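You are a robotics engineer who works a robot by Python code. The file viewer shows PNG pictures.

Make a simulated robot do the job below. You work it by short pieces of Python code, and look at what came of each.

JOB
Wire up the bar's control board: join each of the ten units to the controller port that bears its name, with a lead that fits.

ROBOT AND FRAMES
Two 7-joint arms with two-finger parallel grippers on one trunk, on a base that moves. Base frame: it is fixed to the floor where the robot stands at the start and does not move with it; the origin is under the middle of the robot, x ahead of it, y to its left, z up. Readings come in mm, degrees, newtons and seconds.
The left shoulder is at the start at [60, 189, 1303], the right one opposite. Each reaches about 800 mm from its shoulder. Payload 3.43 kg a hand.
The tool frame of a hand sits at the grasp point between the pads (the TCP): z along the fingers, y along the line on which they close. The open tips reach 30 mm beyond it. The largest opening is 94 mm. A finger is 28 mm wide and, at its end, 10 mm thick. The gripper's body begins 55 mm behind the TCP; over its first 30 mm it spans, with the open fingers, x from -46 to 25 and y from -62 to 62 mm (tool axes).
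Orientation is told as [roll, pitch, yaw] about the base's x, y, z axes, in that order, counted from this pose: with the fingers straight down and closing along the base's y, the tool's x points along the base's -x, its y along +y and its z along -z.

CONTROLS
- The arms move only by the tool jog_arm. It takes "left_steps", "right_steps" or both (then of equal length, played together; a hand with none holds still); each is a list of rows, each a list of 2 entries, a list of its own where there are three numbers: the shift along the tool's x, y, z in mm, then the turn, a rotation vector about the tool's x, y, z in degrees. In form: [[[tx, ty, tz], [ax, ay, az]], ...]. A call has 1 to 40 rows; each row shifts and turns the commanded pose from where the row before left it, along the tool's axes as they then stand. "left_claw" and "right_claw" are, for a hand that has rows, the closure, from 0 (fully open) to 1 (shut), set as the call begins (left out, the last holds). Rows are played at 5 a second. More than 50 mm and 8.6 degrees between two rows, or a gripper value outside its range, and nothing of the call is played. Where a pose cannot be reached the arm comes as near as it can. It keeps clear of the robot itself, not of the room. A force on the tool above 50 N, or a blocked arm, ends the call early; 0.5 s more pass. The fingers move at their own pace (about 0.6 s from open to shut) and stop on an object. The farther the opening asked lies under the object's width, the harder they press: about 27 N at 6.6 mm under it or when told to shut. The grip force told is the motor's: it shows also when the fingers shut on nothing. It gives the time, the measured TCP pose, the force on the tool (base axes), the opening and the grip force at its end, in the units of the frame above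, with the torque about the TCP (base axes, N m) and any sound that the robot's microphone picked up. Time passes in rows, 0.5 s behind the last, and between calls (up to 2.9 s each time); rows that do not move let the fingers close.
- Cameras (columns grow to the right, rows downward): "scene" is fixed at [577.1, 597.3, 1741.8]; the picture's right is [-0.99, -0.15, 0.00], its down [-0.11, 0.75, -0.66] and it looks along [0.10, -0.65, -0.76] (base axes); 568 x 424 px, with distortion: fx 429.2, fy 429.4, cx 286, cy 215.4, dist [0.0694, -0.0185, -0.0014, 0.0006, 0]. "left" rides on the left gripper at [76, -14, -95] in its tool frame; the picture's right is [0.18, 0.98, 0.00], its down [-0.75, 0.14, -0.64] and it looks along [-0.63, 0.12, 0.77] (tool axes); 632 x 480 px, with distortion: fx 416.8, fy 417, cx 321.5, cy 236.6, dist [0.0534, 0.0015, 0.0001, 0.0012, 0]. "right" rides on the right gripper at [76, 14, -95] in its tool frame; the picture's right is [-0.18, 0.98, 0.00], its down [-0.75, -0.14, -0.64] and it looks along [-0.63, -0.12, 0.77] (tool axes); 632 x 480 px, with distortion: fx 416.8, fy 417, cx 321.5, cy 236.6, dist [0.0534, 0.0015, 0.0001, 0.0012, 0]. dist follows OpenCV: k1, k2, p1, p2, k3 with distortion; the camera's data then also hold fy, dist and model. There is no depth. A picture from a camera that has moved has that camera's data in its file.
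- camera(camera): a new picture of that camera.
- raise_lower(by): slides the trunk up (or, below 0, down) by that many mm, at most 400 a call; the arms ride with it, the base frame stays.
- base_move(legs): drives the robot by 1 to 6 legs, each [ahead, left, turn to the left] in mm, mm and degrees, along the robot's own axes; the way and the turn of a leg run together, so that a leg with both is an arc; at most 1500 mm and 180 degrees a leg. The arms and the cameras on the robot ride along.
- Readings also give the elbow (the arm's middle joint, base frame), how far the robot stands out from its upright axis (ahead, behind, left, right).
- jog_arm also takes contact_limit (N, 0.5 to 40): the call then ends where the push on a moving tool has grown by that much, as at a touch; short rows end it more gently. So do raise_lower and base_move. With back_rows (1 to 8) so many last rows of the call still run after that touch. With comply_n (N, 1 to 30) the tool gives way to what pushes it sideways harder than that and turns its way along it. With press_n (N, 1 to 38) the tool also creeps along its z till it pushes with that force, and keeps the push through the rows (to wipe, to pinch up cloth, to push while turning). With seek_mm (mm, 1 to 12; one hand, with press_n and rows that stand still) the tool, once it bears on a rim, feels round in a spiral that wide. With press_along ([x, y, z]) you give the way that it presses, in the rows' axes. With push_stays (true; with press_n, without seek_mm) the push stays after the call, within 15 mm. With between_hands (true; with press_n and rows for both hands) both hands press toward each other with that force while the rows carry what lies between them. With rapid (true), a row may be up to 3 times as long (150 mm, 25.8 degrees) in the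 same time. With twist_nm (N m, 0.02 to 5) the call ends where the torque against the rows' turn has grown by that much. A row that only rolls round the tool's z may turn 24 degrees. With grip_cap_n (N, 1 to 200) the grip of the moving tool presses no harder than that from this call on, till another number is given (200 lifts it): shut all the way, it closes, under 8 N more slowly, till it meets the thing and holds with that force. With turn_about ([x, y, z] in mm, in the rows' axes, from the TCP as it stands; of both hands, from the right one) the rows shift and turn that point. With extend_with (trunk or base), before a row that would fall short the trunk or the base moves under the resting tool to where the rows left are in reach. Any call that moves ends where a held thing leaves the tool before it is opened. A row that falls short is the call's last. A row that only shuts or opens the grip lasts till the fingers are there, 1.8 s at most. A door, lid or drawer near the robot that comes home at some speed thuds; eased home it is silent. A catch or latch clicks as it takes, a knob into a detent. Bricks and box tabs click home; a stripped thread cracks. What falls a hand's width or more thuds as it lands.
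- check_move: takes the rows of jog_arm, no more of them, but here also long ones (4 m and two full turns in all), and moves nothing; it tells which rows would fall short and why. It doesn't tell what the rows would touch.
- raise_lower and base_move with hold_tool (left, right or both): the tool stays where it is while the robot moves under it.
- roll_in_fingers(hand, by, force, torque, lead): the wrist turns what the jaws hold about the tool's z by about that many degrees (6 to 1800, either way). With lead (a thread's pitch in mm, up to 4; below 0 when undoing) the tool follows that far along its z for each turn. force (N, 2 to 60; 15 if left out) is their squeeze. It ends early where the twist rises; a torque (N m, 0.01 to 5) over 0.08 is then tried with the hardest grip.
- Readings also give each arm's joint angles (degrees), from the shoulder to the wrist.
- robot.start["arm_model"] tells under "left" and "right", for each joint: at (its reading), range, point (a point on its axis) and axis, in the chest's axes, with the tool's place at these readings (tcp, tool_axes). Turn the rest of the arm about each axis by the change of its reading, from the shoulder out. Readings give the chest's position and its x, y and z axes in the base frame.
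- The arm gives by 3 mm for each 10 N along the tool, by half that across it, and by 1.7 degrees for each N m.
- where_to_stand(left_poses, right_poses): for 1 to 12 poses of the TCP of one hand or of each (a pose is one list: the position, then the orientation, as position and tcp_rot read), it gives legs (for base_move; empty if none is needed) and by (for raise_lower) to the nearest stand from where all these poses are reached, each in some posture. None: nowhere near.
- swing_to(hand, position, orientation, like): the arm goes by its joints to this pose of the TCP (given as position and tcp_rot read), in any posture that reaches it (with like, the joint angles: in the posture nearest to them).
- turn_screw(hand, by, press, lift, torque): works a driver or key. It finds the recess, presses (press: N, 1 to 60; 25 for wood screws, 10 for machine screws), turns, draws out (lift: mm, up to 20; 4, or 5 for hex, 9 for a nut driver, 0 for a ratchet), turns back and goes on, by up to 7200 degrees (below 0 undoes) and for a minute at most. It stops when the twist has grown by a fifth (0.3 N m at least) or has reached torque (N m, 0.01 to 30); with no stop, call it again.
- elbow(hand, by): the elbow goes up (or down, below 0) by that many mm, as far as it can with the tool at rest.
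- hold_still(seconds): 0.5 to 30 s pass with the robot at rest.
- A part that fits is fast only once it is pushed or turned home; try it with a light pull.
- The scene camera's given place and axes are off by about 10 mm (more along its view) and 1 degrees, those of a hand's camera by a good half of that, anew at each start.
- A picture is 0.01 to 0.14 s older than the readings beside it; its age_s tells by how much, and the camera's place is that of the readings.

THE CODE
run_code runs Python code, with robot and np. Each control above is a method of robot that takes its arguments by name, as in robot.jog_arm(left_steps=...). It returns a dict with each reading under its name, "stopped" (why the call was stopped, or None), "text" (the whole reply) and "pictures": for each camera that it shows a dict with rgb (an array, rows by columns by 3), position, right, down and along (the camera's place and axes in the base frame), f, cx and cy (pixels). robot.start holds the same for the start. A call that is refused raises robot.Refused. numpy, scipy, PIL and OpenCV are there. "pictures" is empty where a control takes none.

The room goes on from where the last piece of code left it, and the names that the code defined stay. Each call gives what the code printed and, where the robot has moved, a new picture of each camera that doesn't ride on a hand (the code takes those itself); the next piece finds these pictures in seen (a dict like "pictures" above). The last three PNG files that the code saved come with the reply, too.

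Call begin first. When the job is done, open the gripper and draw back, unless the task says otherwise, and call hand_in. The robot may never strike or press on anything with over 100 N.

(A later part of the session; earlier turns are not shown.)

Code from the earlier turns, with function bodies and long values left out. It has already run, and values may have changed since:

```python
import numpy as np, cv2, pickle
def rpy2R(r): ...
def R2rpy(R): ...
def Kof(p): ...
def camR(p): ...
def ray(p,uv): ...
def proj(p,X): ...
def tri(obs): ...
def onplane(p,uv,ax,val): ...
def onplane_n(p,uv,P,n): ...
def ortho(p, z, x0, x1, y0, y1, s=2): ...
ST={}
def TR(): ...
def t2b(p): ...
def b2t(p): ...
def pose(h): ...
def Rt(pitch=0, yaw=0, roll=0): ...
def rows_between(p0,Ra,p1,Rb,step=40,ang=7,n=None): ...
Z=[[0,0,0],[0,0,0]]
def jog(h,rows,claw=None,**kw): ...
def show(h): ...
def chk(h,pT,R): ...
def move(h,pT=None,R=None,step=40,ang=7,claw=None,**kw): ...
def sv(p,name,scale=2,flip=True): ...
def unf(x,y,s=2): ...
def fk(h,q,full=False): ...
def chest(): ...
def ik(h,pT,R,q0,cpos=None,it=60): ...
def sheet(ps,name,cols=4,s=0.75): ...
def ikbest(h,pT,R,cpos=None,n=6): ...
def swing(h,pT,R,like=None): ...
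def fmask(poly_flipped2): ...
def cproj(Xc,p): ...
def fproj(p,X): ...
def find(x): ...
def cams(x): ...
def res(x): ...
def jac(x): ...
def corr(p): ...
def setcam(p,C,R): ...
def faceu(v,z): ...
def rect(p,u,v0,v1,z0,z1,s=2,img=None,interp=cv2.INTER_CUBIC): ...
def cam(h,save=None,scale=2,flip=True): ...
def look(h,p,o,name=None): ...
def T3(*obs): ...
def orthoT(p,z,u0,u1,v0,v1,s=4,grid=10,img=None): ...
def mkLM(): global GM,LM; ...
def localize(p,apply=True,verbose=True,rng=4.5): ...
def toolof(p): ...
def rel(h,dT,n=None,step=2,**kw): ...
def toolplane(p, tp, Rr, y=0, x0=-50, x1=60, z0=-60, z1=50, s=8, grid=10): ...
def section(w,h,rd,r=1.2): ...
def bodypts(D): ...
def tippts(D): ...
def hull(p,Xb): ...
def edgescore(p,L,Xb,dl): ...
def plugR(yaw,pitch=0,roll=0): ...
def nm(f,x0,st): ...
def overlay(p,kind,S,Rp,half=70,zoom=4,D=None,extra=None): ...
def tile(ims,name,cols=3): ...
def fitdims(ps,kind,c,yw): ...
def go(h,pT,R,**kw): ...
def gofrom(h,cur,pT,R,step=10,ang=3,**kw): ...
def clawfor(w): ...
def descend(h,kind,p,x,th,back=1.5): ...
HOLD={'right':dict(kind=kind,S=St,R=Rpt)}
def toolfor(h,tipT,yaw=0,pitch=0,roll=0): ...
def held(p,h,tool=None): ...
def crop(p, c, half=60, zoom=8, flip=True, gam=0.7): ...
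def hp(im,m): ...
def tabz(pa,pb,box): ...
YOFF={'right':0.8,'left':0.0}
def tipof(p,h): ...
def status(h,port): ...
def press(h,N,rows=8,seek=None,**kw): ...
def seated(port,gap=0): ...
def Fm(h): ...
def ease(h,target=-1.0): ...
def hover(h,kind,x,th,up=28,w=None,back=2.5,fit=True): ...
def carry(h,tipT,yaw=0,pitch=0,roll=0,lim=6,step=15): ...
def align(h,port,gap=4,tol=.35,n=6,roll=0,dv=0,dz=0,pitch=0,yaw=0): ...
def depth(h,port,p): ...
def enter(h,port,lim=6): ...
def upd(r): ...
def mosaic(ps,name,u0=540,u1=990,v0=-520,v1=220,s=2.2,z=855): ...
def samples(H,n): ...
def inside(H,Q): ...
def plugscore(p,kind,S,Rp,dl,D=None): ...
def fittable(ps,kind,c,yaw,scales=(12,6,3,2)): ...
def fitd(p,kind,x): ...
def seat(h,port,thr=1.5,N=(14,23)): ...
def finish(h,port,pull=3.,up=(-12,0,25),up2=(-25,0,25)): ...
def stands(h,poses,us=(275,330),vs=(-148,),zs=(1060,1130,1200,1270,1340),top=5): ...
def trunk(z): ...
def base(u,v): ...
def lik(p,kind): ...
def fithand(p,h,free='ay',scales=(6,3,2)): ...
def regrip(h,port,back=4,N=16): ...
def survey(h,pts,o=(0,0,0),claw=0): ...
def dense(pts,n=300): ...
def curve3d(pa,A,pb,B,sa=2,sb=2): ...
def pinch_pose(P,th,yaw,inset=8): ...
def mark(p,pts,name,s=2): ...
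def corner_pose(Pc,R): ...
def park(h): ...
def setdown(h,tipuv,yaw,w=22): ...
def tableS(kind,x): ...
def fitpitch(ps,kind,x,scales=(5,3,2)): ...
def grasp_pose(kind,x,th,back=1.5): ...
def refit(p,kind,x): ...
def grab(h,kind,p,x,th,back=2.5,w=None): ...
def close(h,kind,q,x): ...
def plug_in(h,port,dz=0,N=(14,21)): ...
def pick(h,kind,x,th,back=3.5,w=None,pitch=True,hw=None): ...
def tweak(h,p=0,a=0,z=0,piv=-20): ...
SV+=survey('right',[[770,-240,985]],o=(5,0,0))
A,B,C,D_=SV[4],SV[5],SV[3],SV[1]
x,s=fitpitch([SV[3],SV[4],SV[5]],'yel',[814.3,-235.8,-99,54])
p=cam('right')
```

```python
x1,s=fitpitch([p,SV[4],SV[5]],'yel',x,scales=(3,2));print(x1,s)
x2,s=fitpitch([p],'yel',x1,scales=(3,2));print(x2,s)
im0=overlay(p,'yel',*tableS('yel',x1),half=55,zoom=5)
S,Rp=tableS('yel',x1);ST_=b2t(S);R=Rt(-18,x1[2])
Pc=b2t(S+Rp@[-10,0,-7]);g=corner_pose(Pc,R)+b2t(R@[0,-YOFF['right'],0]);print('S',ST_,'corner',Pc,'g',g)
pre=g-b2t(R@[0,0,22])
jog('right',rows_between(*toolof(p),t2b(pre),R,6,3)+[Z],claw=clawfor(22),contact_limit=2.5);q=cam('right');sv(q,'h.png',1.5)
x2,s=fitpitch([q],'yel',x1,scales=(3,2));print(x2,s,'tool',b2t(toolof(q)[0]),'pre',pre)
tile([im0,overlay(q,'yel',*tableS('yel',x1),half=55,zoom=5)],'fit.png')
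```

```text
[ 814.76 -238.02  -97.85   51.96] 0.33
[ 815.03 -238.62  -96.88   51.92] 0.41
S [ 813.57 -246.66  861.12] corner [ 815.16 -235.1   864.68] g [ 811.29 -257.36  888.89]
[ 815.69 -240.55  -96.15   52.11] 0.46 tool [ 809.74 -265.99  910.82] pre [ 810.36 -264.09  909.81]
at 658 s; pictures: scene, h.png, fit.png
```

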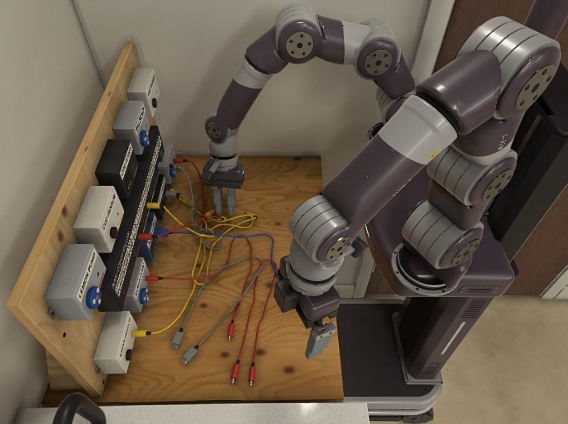

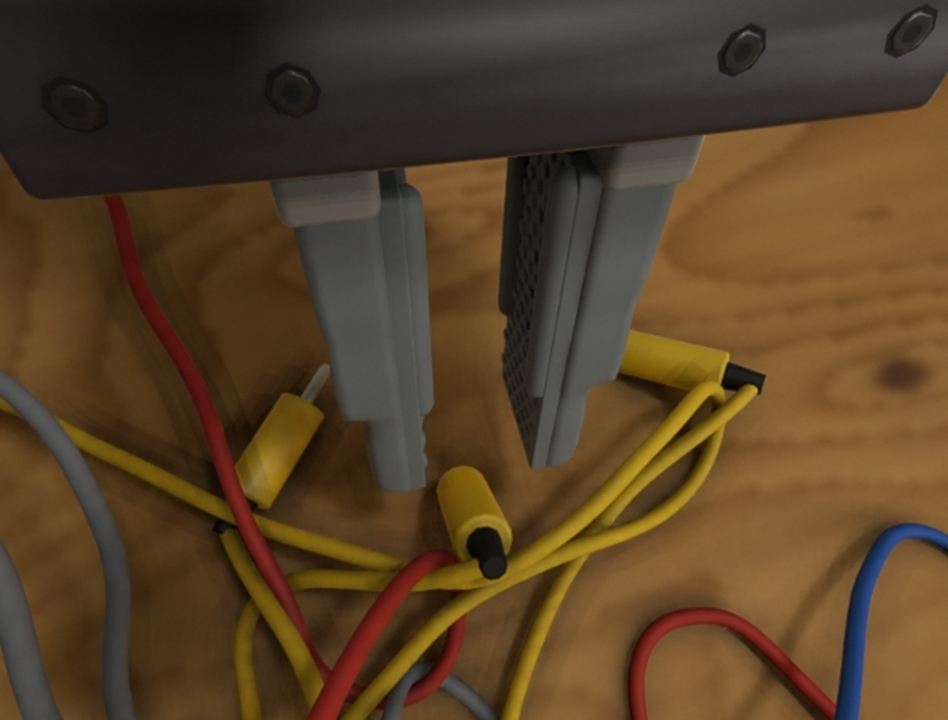

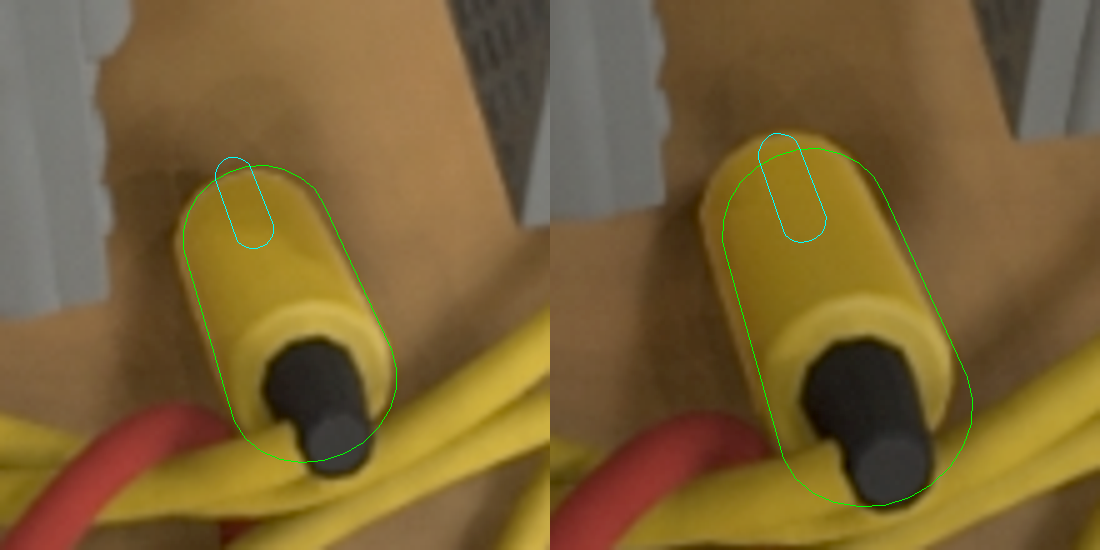

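```python
S,Rp=tableS('yel',x2);R=Rt(-18,x2[2]);Pc=b2t(S+Rp@[-10,0,-7]);g=corner_pose(Pc,R)+b2t(R@[0,-YOFF['right'],0])
r=jog('right',rows_between(*toolof(q),t2b(g),R,2,2)+[Z],contact_limit=2.5);print(r['stopped'])
q=cam('right');x3,s=fitpitch([q],'yel',x2,scales=(3,2));print(x3,s,b2t(toolof(q)[0]),g)
S,Rp=tableS('yel',x3);tp,Rr=toolof(q);St=Rr.T@(S-tp);print(St)
im0=overlay(q,'yel',S,Rp,half=55,zoom=5)
jog('right',[Z]*4,claw=1);St[1]=YOFF['right'];pit=np.degrees(np.arctan2(-Rr[2,0],-Rr[2,2]))
HOLD['right']=dict(kind='yel',S=St,R=Rt(pit+x3[3]).T@plugR(0));print('w',ST['right_width'],pit)
r=rel('right',[-3,-40,8],step=5,contact_limit=3);print(r['stopped']);q=cam('right');show('right');print(fithand(q,'right','ayp')[1:])
sv(q,'h.png',1.5);tile([im0,overlay(q,'yel',*held(q,'right'),half=55,zoom=5)],'fit.png')
```

```text
None
[ 815.29 -238.33  -95.42   54.18] 0.57 [ 812.   -258.39  887.3 ] [ 812.8  -259.96  888.93]
[ 3.22  1.31 28.4 ]
w 11.4 -18.375977755340397
STOPPED: stopped in row 8 (right hand): the held thing left the tool; the commanded pose is now the measured one
stopped in row 8 (right hand): the held thing left the tool; the commanded pose is now the measured one
right T [ 810.49 -288.24  892.2 ] rpyT [ -0.1  18.3 -95.9] F [ 1.   -0.06 -0.8 ] w 0.0 g 20.7 j [-0.4, 36.6, 31.1, 82.8, 35.5, 32.7, 65.4] t 663.7
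({'a': np.float64(1.27), 'y': np.float64(-1.95), 'p': np.float64(-0.19)}, 0.01)
at 664 s; pictures: scene, h.png, fit.png
```

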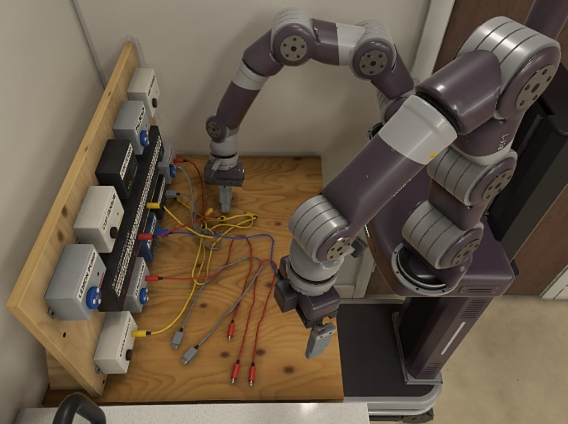

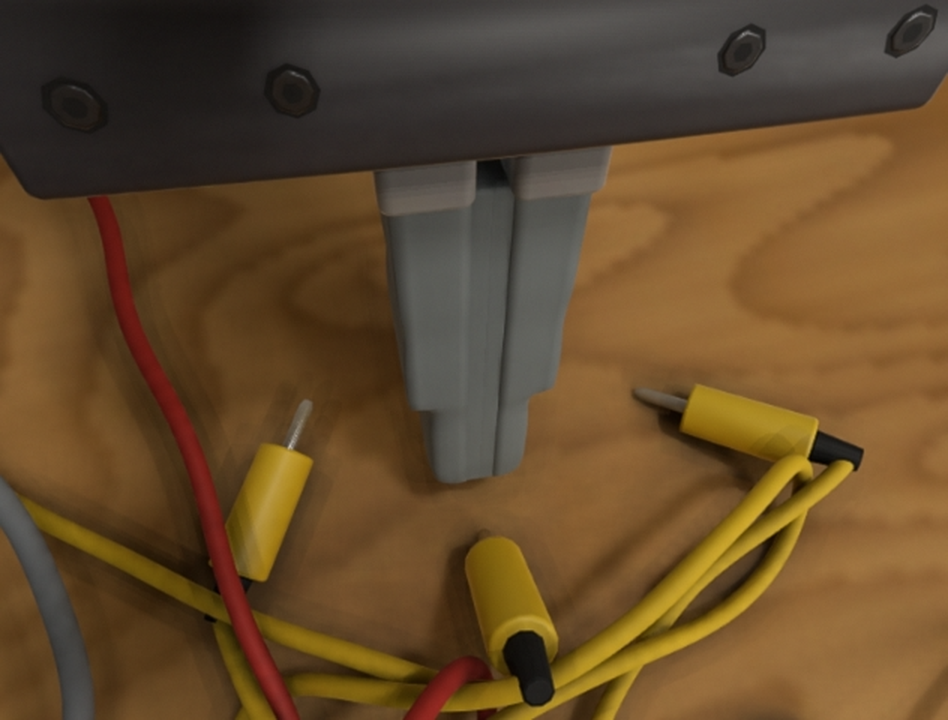

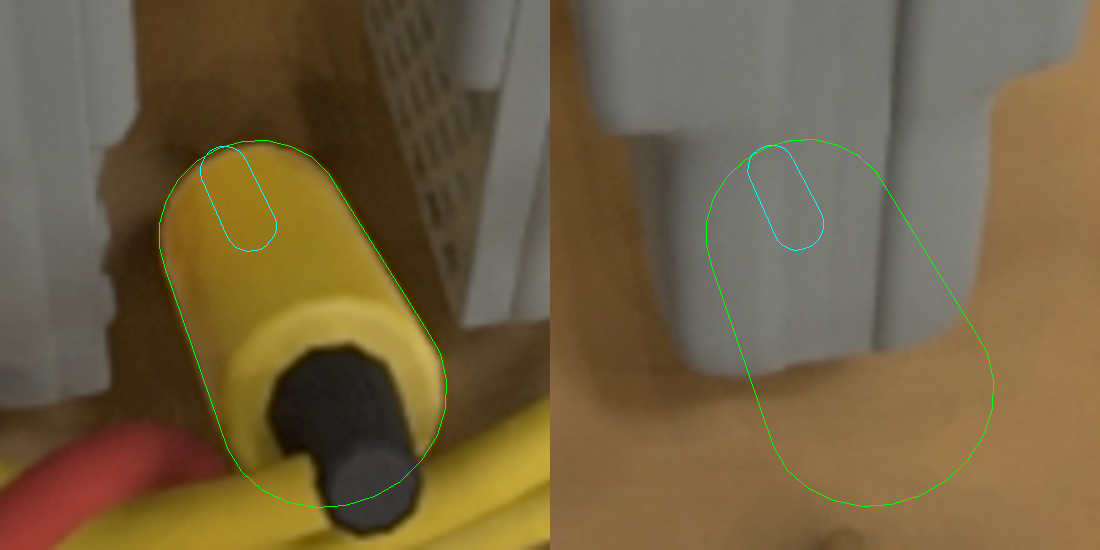

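```python
best=None
for ph in(30,40,50):
    for dv in(0,-6,-12):
        xx,s=fitpitch([q],'yel',[815,-240+dv,-96,ph])
        if best is None or s>best[1]: best=(xx,s)
x4=best[0];print(best)
im0=overlay(q,'yel',*tableS('yel',x4),half=65,zoom=4)
rel('right',[0,0,25],step=8,claw=clawfor(24))
S,Rp=tableS('yel',x4);R=Rt(26-x4[3],x4[2]);Pc=b2t(S+Rp@[-22,0,-6.5]);g=corner_pose(Pc,R)+b2t(R@[0,-YOFF['right'],0]);print(Pc,g)
go('right',g-b2t(R@[0,0,24]),R,step=10,ang=4);jog('right',[Z]);q2=cam('right');x5,s=fitpitch([q2],'yel',x4);print(x5,s);x6,s=fitpitch([q,q2],'yel',x4);print(x6,s)
sv(q2,'h.png',1.5);tile([im0,overlay(q2,'yel',*tableS('yel',x5),half=65,zoom=4)],'fit.png')
```

```text
(array([ 816.37, -241.15,  -97.67,   53.24]), 0.52)
[ 817.69 -231.33  875.  ] [ 813.41 -257.17  895.26]
[ 816.32 -241.7   -97.86   51.76] 0.5
[ 816.46 -241.31  -97.26   52.97] 0.5
at 666 s; pictures: scene, h.png, fit.png
```

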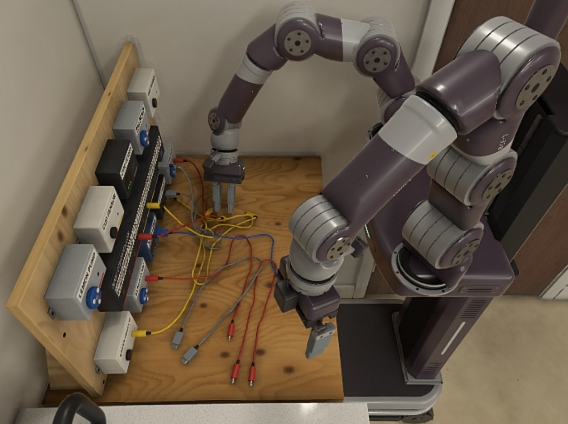

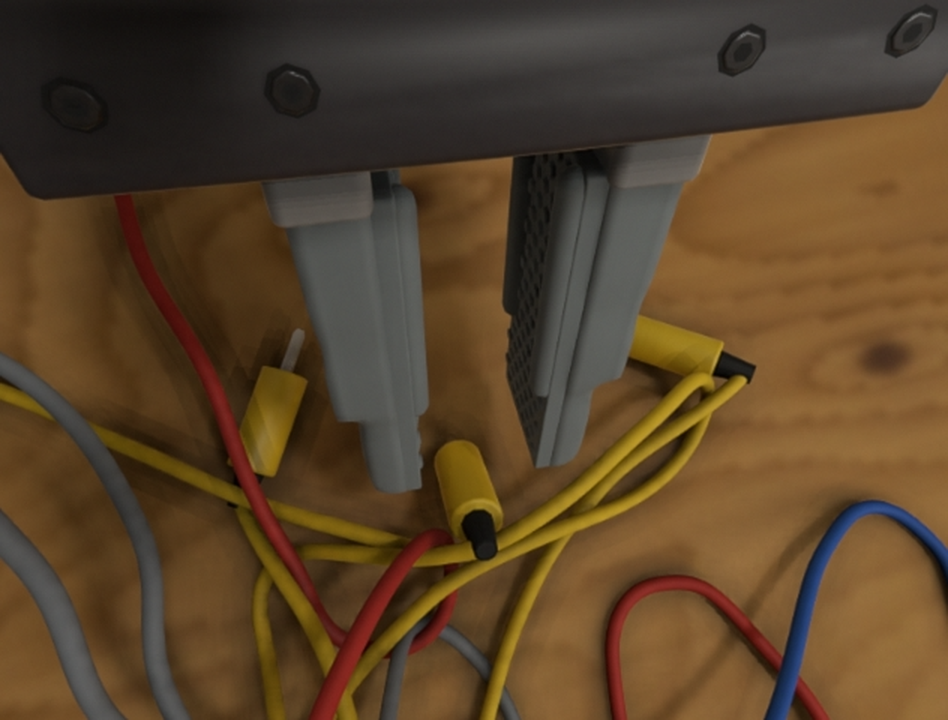

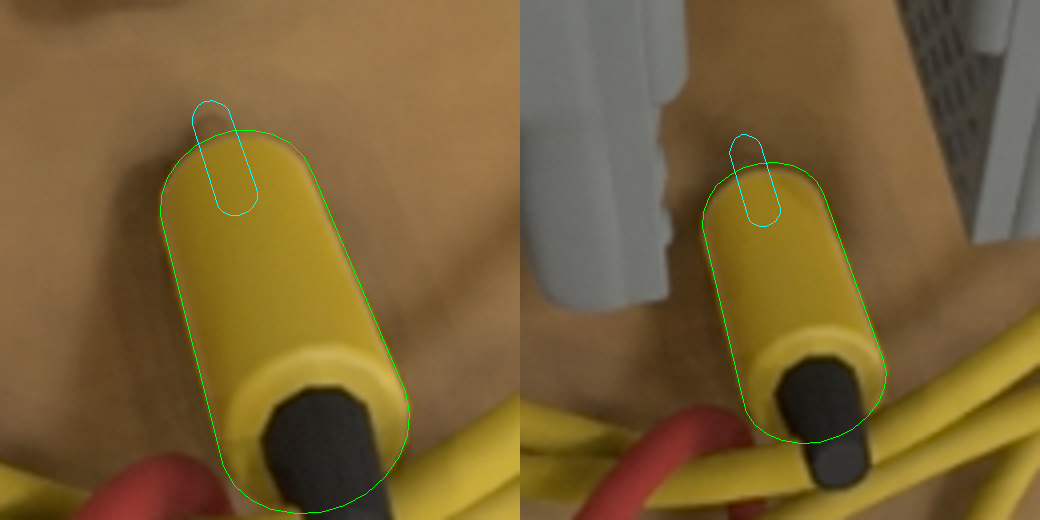

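```python
S,Rp=tableS('yel',x6);R=Rt(27-x6[3],x6[2]);Pc=b2t(S+Rp@[-28,0,-11]);g=corner_pose(Pc,R)+b2t(R@[0,-YOFF['right'],0]);print(Pc,g)
jog('right',[Z,Z],claw=clawfor(20))
r=jog('right',rows_between(*toolof(q2),t2b(g),R,2,2)+[Z],contact_limit=2.5);print(r['stopped'])
q=cam('right');x3,s=fitpitch([q],'yel',x6,scales=(3,2));print(x3,s,b2t(toolof(q)[0]),g)
S,Rp=tableS('yel',x3);tp,Rr=toolof(q);St=Rr.T@(S-tp);print(St,'corner',Rp.T@(tp+Rr@[14,0,30]-S),'front',Rp.T@(tp+Rr@[-14,0,30]-S))
sv(q,'h.png',1.5);overlay(q,'yel',S,Rp,half=70,zoom=5).save('fit.png')
```

```text
[ 818.62 -224.32  876.96] [ 814.58 -249.74  897.8 ]
None
[ 816.45 -235.44  -97.1    40.  ] 0.58 [ 815.82 -251.7   899.5 ] [ 814.58 -249.74  897.8 ]
[-12.51  -1.21  38.38] corner [-27.75   1.26   1.57] front [-0.62  1.25  8.49]
at 670 s; pictures: scene, h.png, fit.png
```

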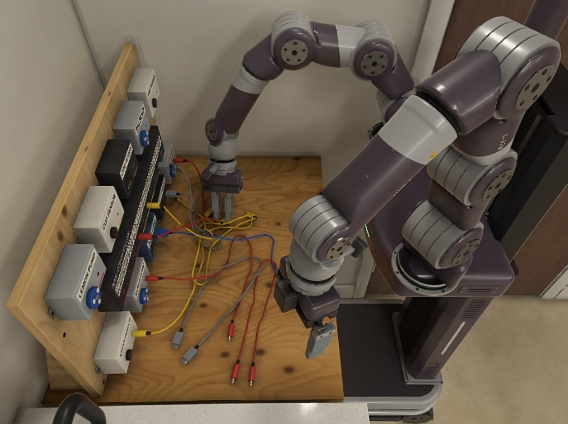

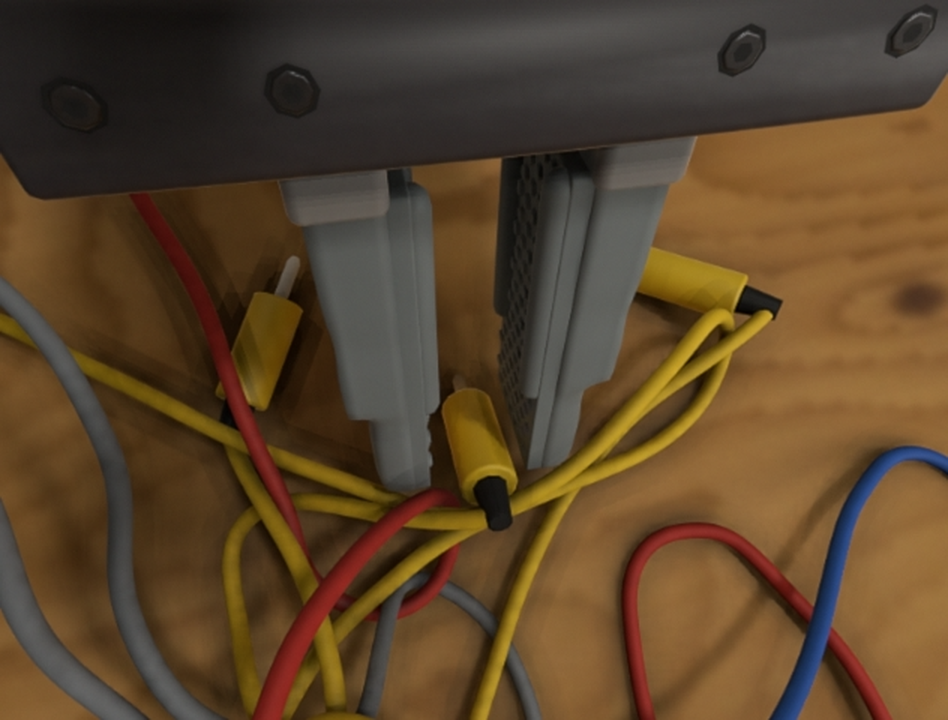

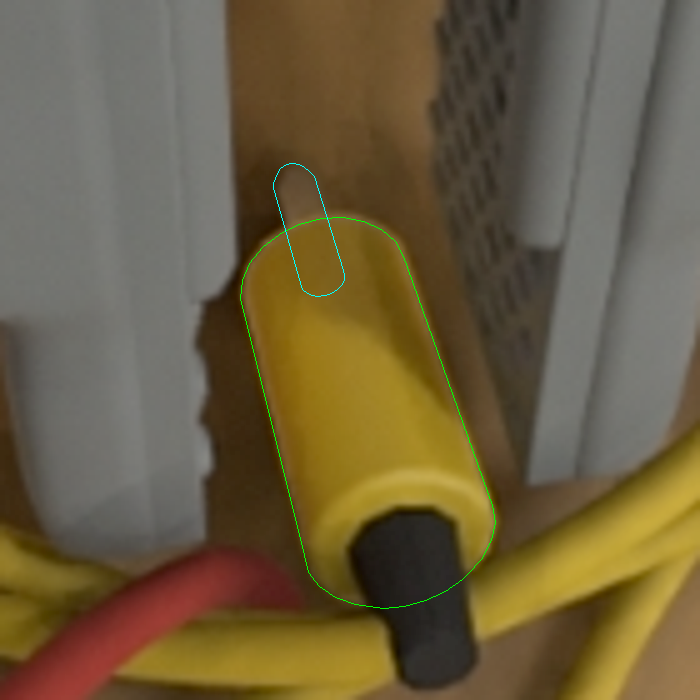

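```python
rel('right',[-1.5,-13,3],step=3);q=cam('right');x3,s=fitpitch([q],'yel',x6,scales=(4,3,2));print(x3,s)
S,Rp=tableS('yel',x3);R=Rt(-22,x3[2]);Pc=b2t(S+Rp@[-15,0,-12.5]);Pc[2]=max(Pc[2],864);g=corner_pose(Pc,R)+b2t(R@[0,-YOFF['right'],0]);print(Pc,g,b2t(toolof(q)[0]))
r=jog('right',rows_between(*toolof(q),t2b(g),R,2,2)+[Z],contact_limit=2.5);print(r['stopped'])
q=cam('right');x3,s=fitpitch([q],'yel',x3,scales=(4,3,2));print(x3,s,b2t(toolof(q)[0]),g)
S,Rp=tableS('yel',x3);tp,Rr=toolof(q);St=Rr.T@(S-tp);print(St,'corner',Rp.T@(tp+Rr@[14,0,30]-S),'front',Rp.T@(tp+Rr@[-14,0,30]-S))
sv(q,'h.png',1.5);overlay(q,'yel',S,Rp,half=70,zoom=5).save('fit.png')
```

```text
[ 816.34 -238.47  -97.88   45.86] 0.53
[ 817.65 -229.    864.  ] [ 813.54 -252.88  886.57] [ 812.87 -263.22  902.14]
None
[ 816.57 -239.1   -98.12   46.65] 0.68 [ 814.19 -253.85  888.15] [ 813.54 -252.88  886.57]
[-5.61  0.29 27.62] corner [-16.85  -0.39 -10.3 ] front [ 8.63 -0.25  1.32]
at 674 s; pictures: scene, h.png, fit.png
```

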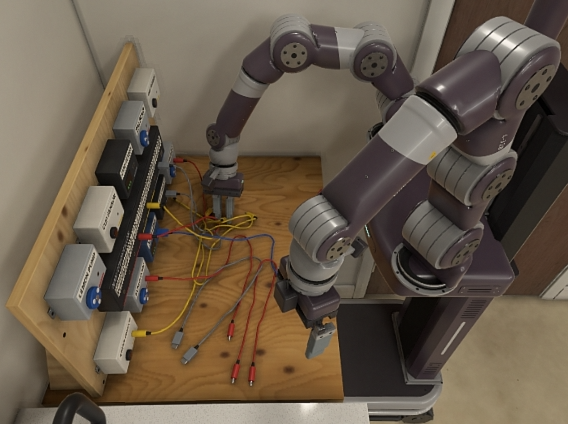

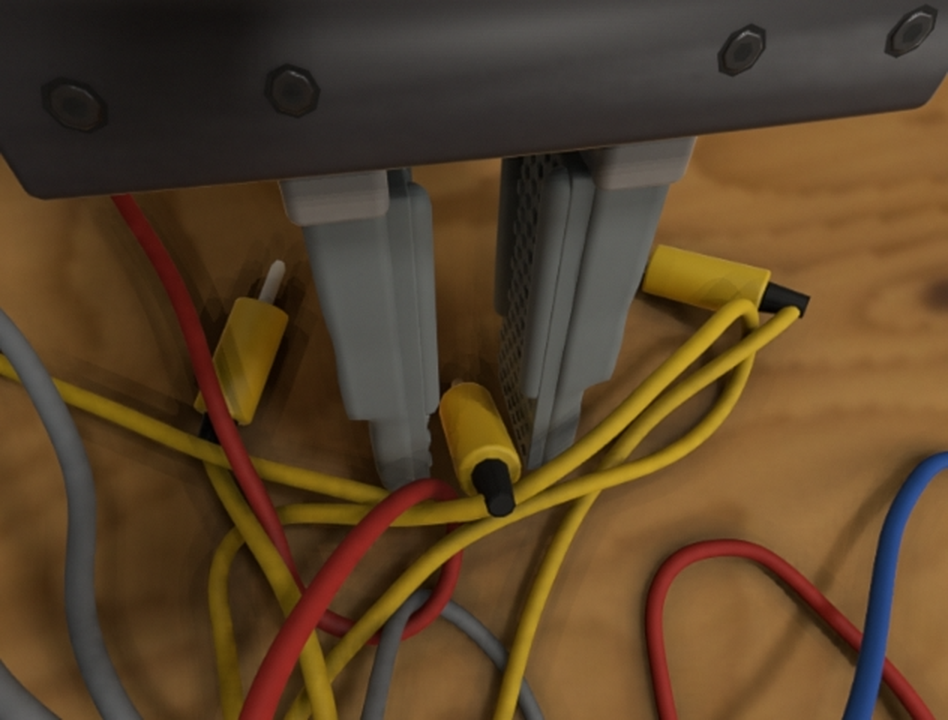

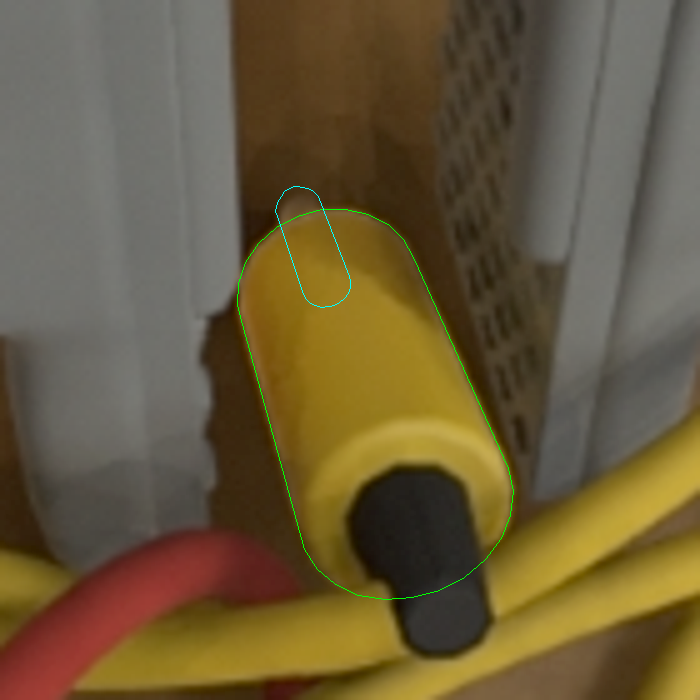

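```python
rel('right',[0,0,-2],n=2,contact_limit=2.5);q=cam('right');x3,s=fitpitch([q],'yel',x3,scales=(3,2));S,Rp=tableS('yel',x3);tp,Rr=toolof(q);St=Rr.T@(S-tp);print(x3,St)
jog('right',[Z]*4,claw=1);St[1]=YOFF['right'];pit=np.degrees(np.arctan2(-Rr[2,0],-Rr[2,2]))
HOLD['right']=dict(kind='yel',S=St,R=Rt(pit+x3[3]).T@plugR(0));print('w',ST['right_width'],pit,Fm('right'))
ims=[]
for d in([-8,-8,14],[-12,-12,12]):
    r=rel('right',d,step=4,contact_limit=3)
    q=cam('right');print(r['stopped'],Fm('right'),ST['right_width'],fithand(q,'right','ayp')[1:]);ims.append(overlay(q,'yel',*held(q,'right'),half=55,zoom=5))
    if r['stopped']: break
sv(q,'h.png',1.5);tile(ims,'fit.png')
```

```text
[ 817.93 -237.59  -98.21   47.07] [-2.96 -0.23 24.49]
w 11.8 -22.03273434474359 [-0.13 -0.16  0.25]
None [ 0.25  0.03 -0.6 ] 11.8 ({'a': np.float64(-1.03), 'y': np.float64(0.45), 'p': np.float64(0.07)}, 0.52)
None [ 0.07  0.21 -0.17] 11.8 ({'a': np.float64(-1.05), 'y': np.float64(0.43), 'p': np.float64(0.03)}, 0.5)
at 681 s; pictures: scene, h.png, fit.png
```

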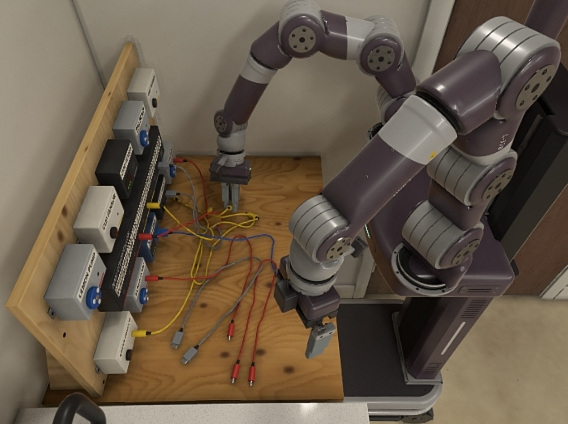

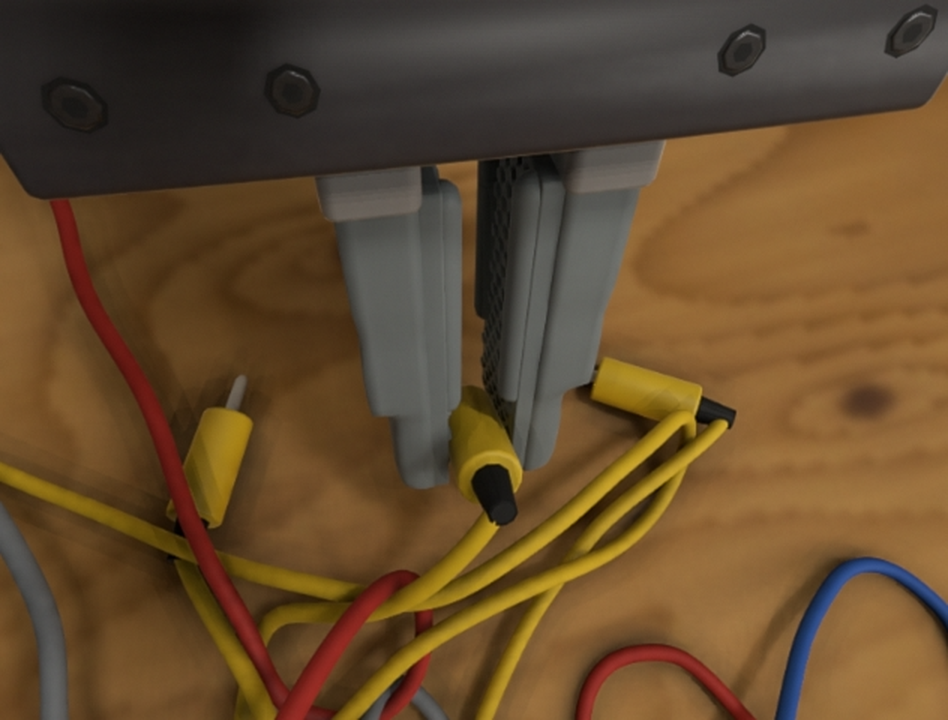

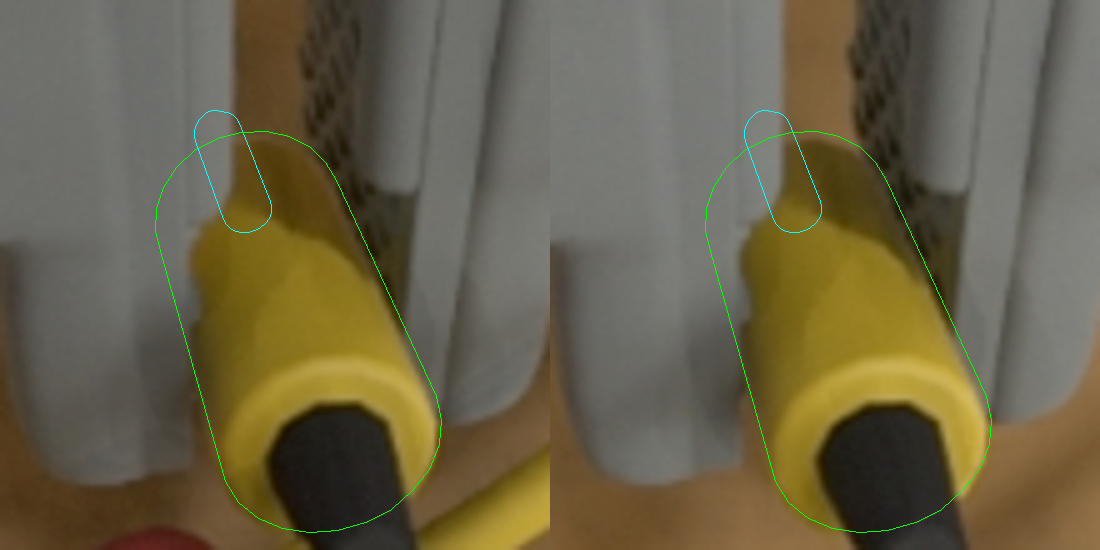

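```python
HOLD['right']=fithand(q,'right','ayp')[0]
print(tipof(q,'right'))
carry('right',[778,-335,888],yaw=-95,pitch=-35,lim=3,step=8);q1=cam('right');print(Fm('right'))
carry('right',[778,-385,885],yaw=-85,pitch=-20,lim=3,step=8);q=cam('right');print(Fm('right'),fithand(q,'right','ayp')[1:])
sv(q1,'a.png',1.5);sv(q,'h.png',1.5)
```

```text
(array([ 795.3 , -276.64,  876.69]), array([-97.84, -47.13,   0.  ]))
 carried F [ 0.73  1.4  -0.3 ] w 11.8 j [0.5, 28.4, 29.6, 94.2, 21.2, 28.2, 75.7]
[0.54 0.49 0.01]
 carried F [ 1.31  2.53 -0.6 ] w 11.8 j [-0.3, 29.9, 28.4, 94.2, -10.1, 27.5, 93.9]
[ 0.69  1.42 -0.15] ({'a': np.float64(-0.25), 'y': np.float64(0.02), 'p': np.float64(-0.93)}, 0.5)
at 688 s; pictures: scene, a.png, h.png
```

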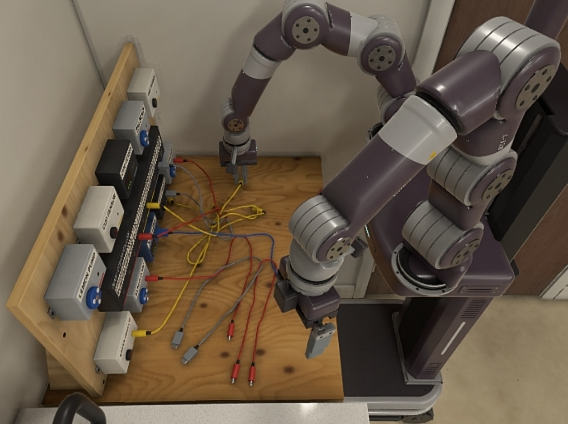

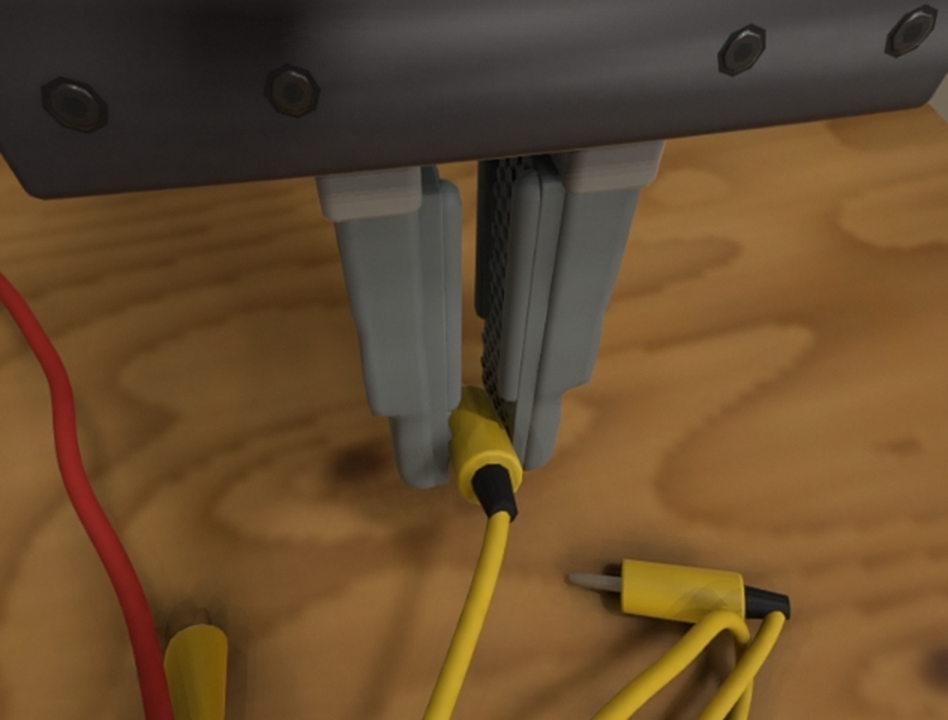

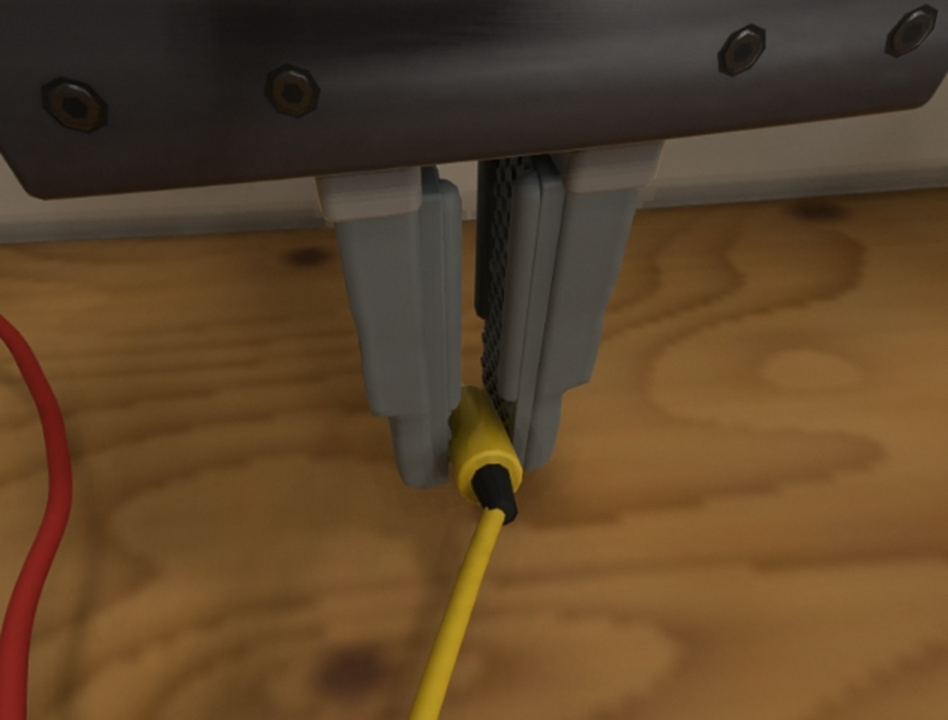

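```python
go('left',[720,-40,1060],Rt(10,-35));go('left',[765,-120,1015],Rt(10,-35));jog('left',[Z]);p=cam('left');sv(p,'h.png',2);show('left');print(Fm('right'))
```

```text
left T [ 762.87 -118.4  1017.5 ] rpyT [ -0.1 -10.  -35. ] F [ 0.87 -0.24 -0.8 ] w 93.5 g 0.1 j [-19.1, 25.4, 4.0, 113.7, 6.2, 27.3, -21.0] t 691.6
[ 0.59  1.24 -0.04]
at 693 s; pictures: scene, h.png
```

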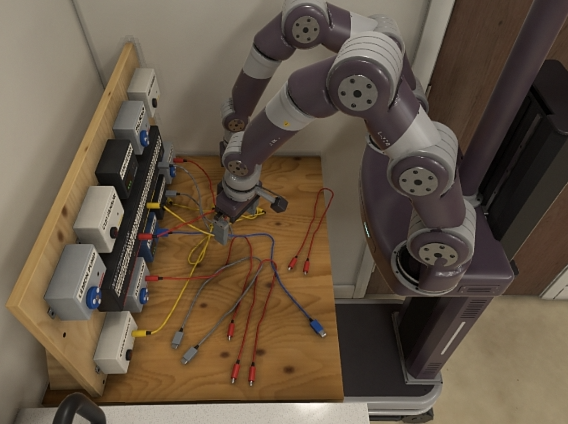

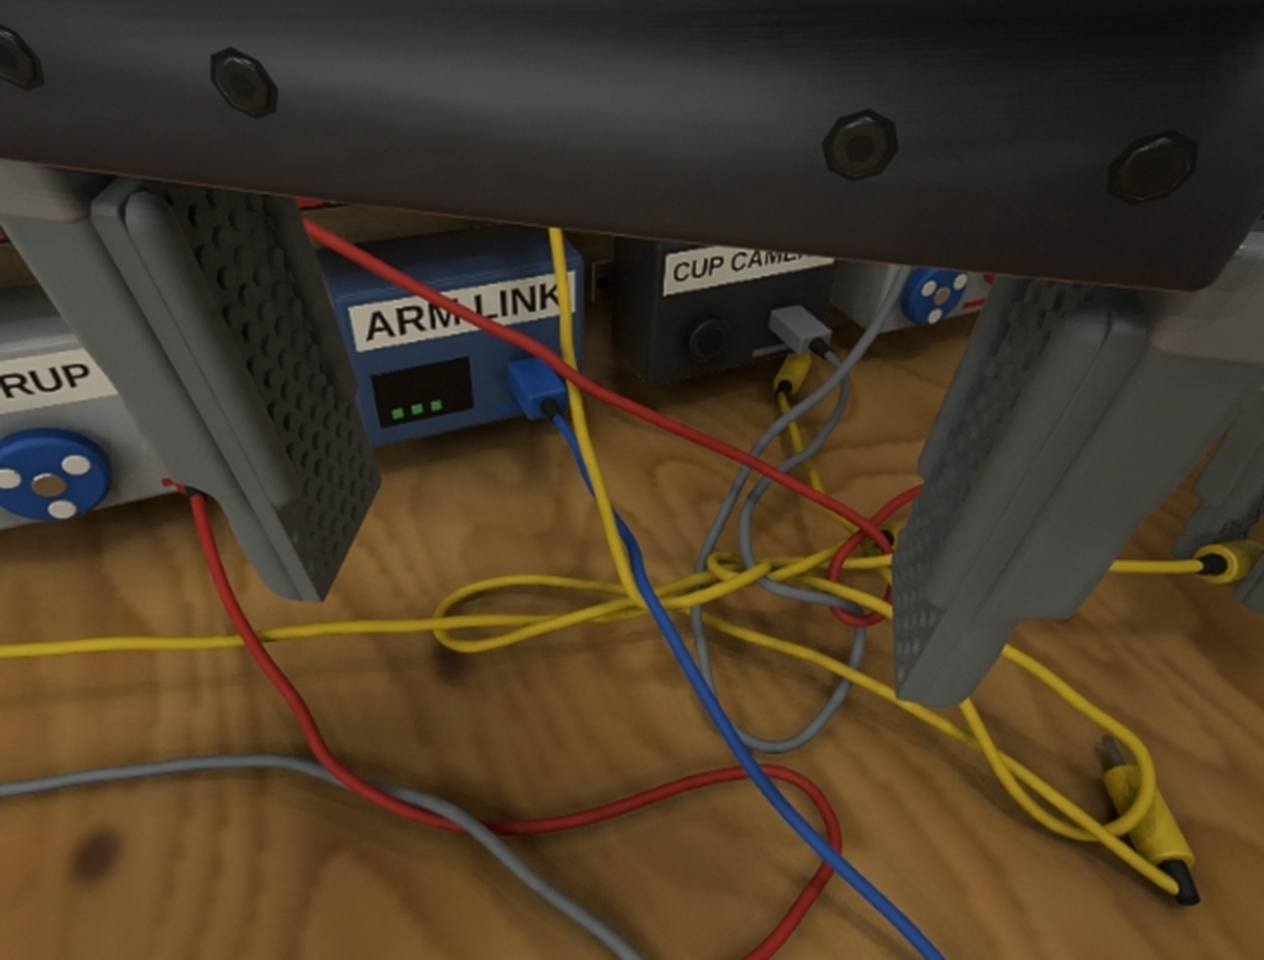

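```python
go('left',[720,-40,1060],Rt(10,-35));park('left')
carry('right',[812,-362,870],yaw=-50,pitch=-12,lim=3,step=8)
r=rel('right',[0,0,-22],step=1,contact_limit=2.5);q=cam('right');print(r['stopped'],tipof(q,'right'))
jog('right',[Z]*3,claw=clawfor(21));rel('right',[0,0,28],step=5);q=cam('right');sv(q,'h.png',1.5)
x,s=fittable([q],'yel',(794,-340),-50);print(x,s);overlay(q,'yel',*tableS('yel',x),half=70).save('fit.png')
```

```text
carried F [-1.69 -0.44 -0.7 ] w 11.8 j [-6.6, 30.8, 32.1, 92.1, -32.2, 20.3, 86.2]
STOPPED: stopped in row 17 (right hand): the force on the tool changed by as much as was asked; the commanded pose now lies on the row's line, as far along as the tool got
stopped in row 17 (right hand): the force on the tool changed by as much as was asked; the commanded pose now lies on the row's line, as far along as the tool got (array([ 813.54, -359.74,  856.  ]), array([-49.95, -12.01,   0.25]))
[ 798.17 -340.67  -57.26] 0.4661943213006331
at 706 s; pictures: scene, h.png, fit.png
```

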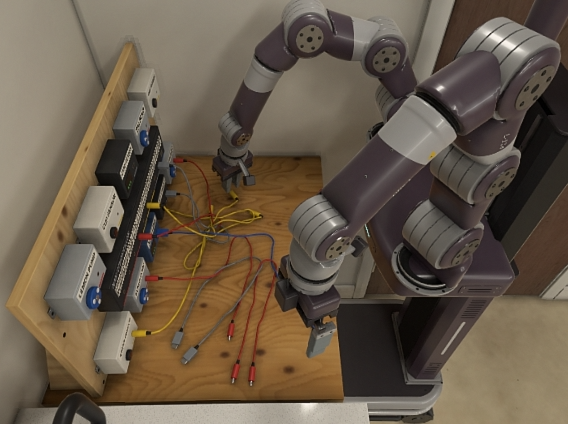

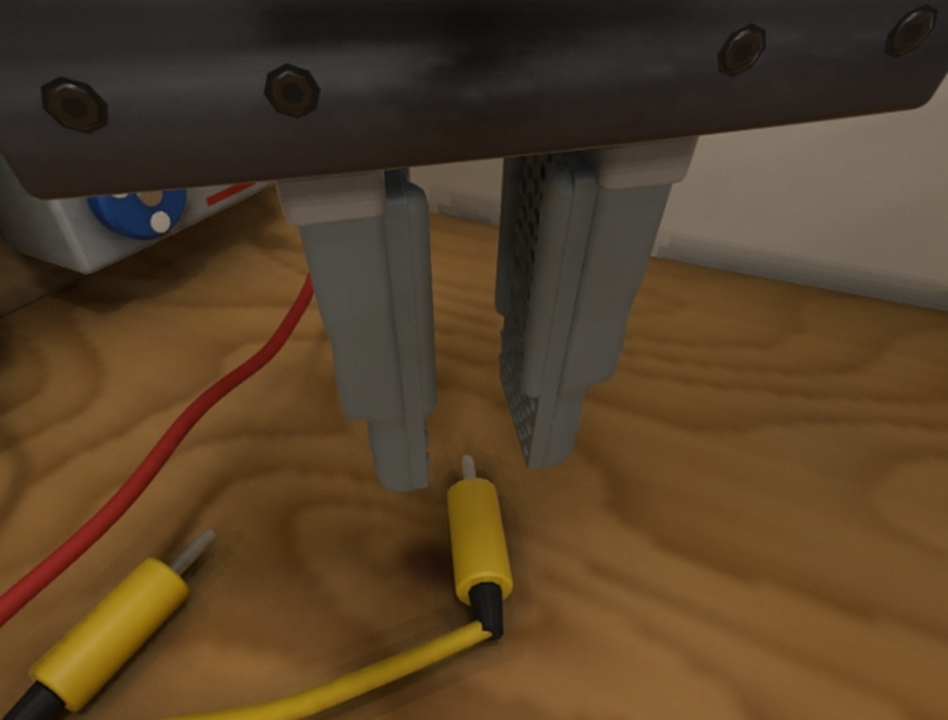

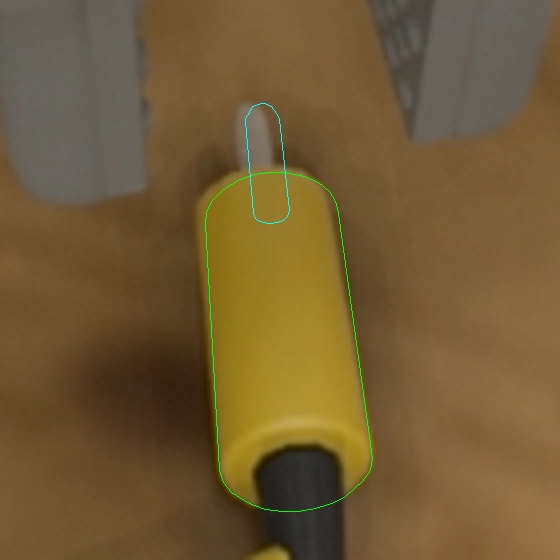

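```python
xA=x
go('right',[780,-320,990],Rt(8,-20),claw=0)
SV=survey('right',[[775,-320,990],[775,-240,990],[775,-170,1000]],o=(5,0,0))
sv(SV[0],'a.png',2);sv(SV[1],'b.png',2);sv(SV[2],'c.png',2)
```

```text
at 712 s; pictures: scene, a.png, b.png, c.png
```

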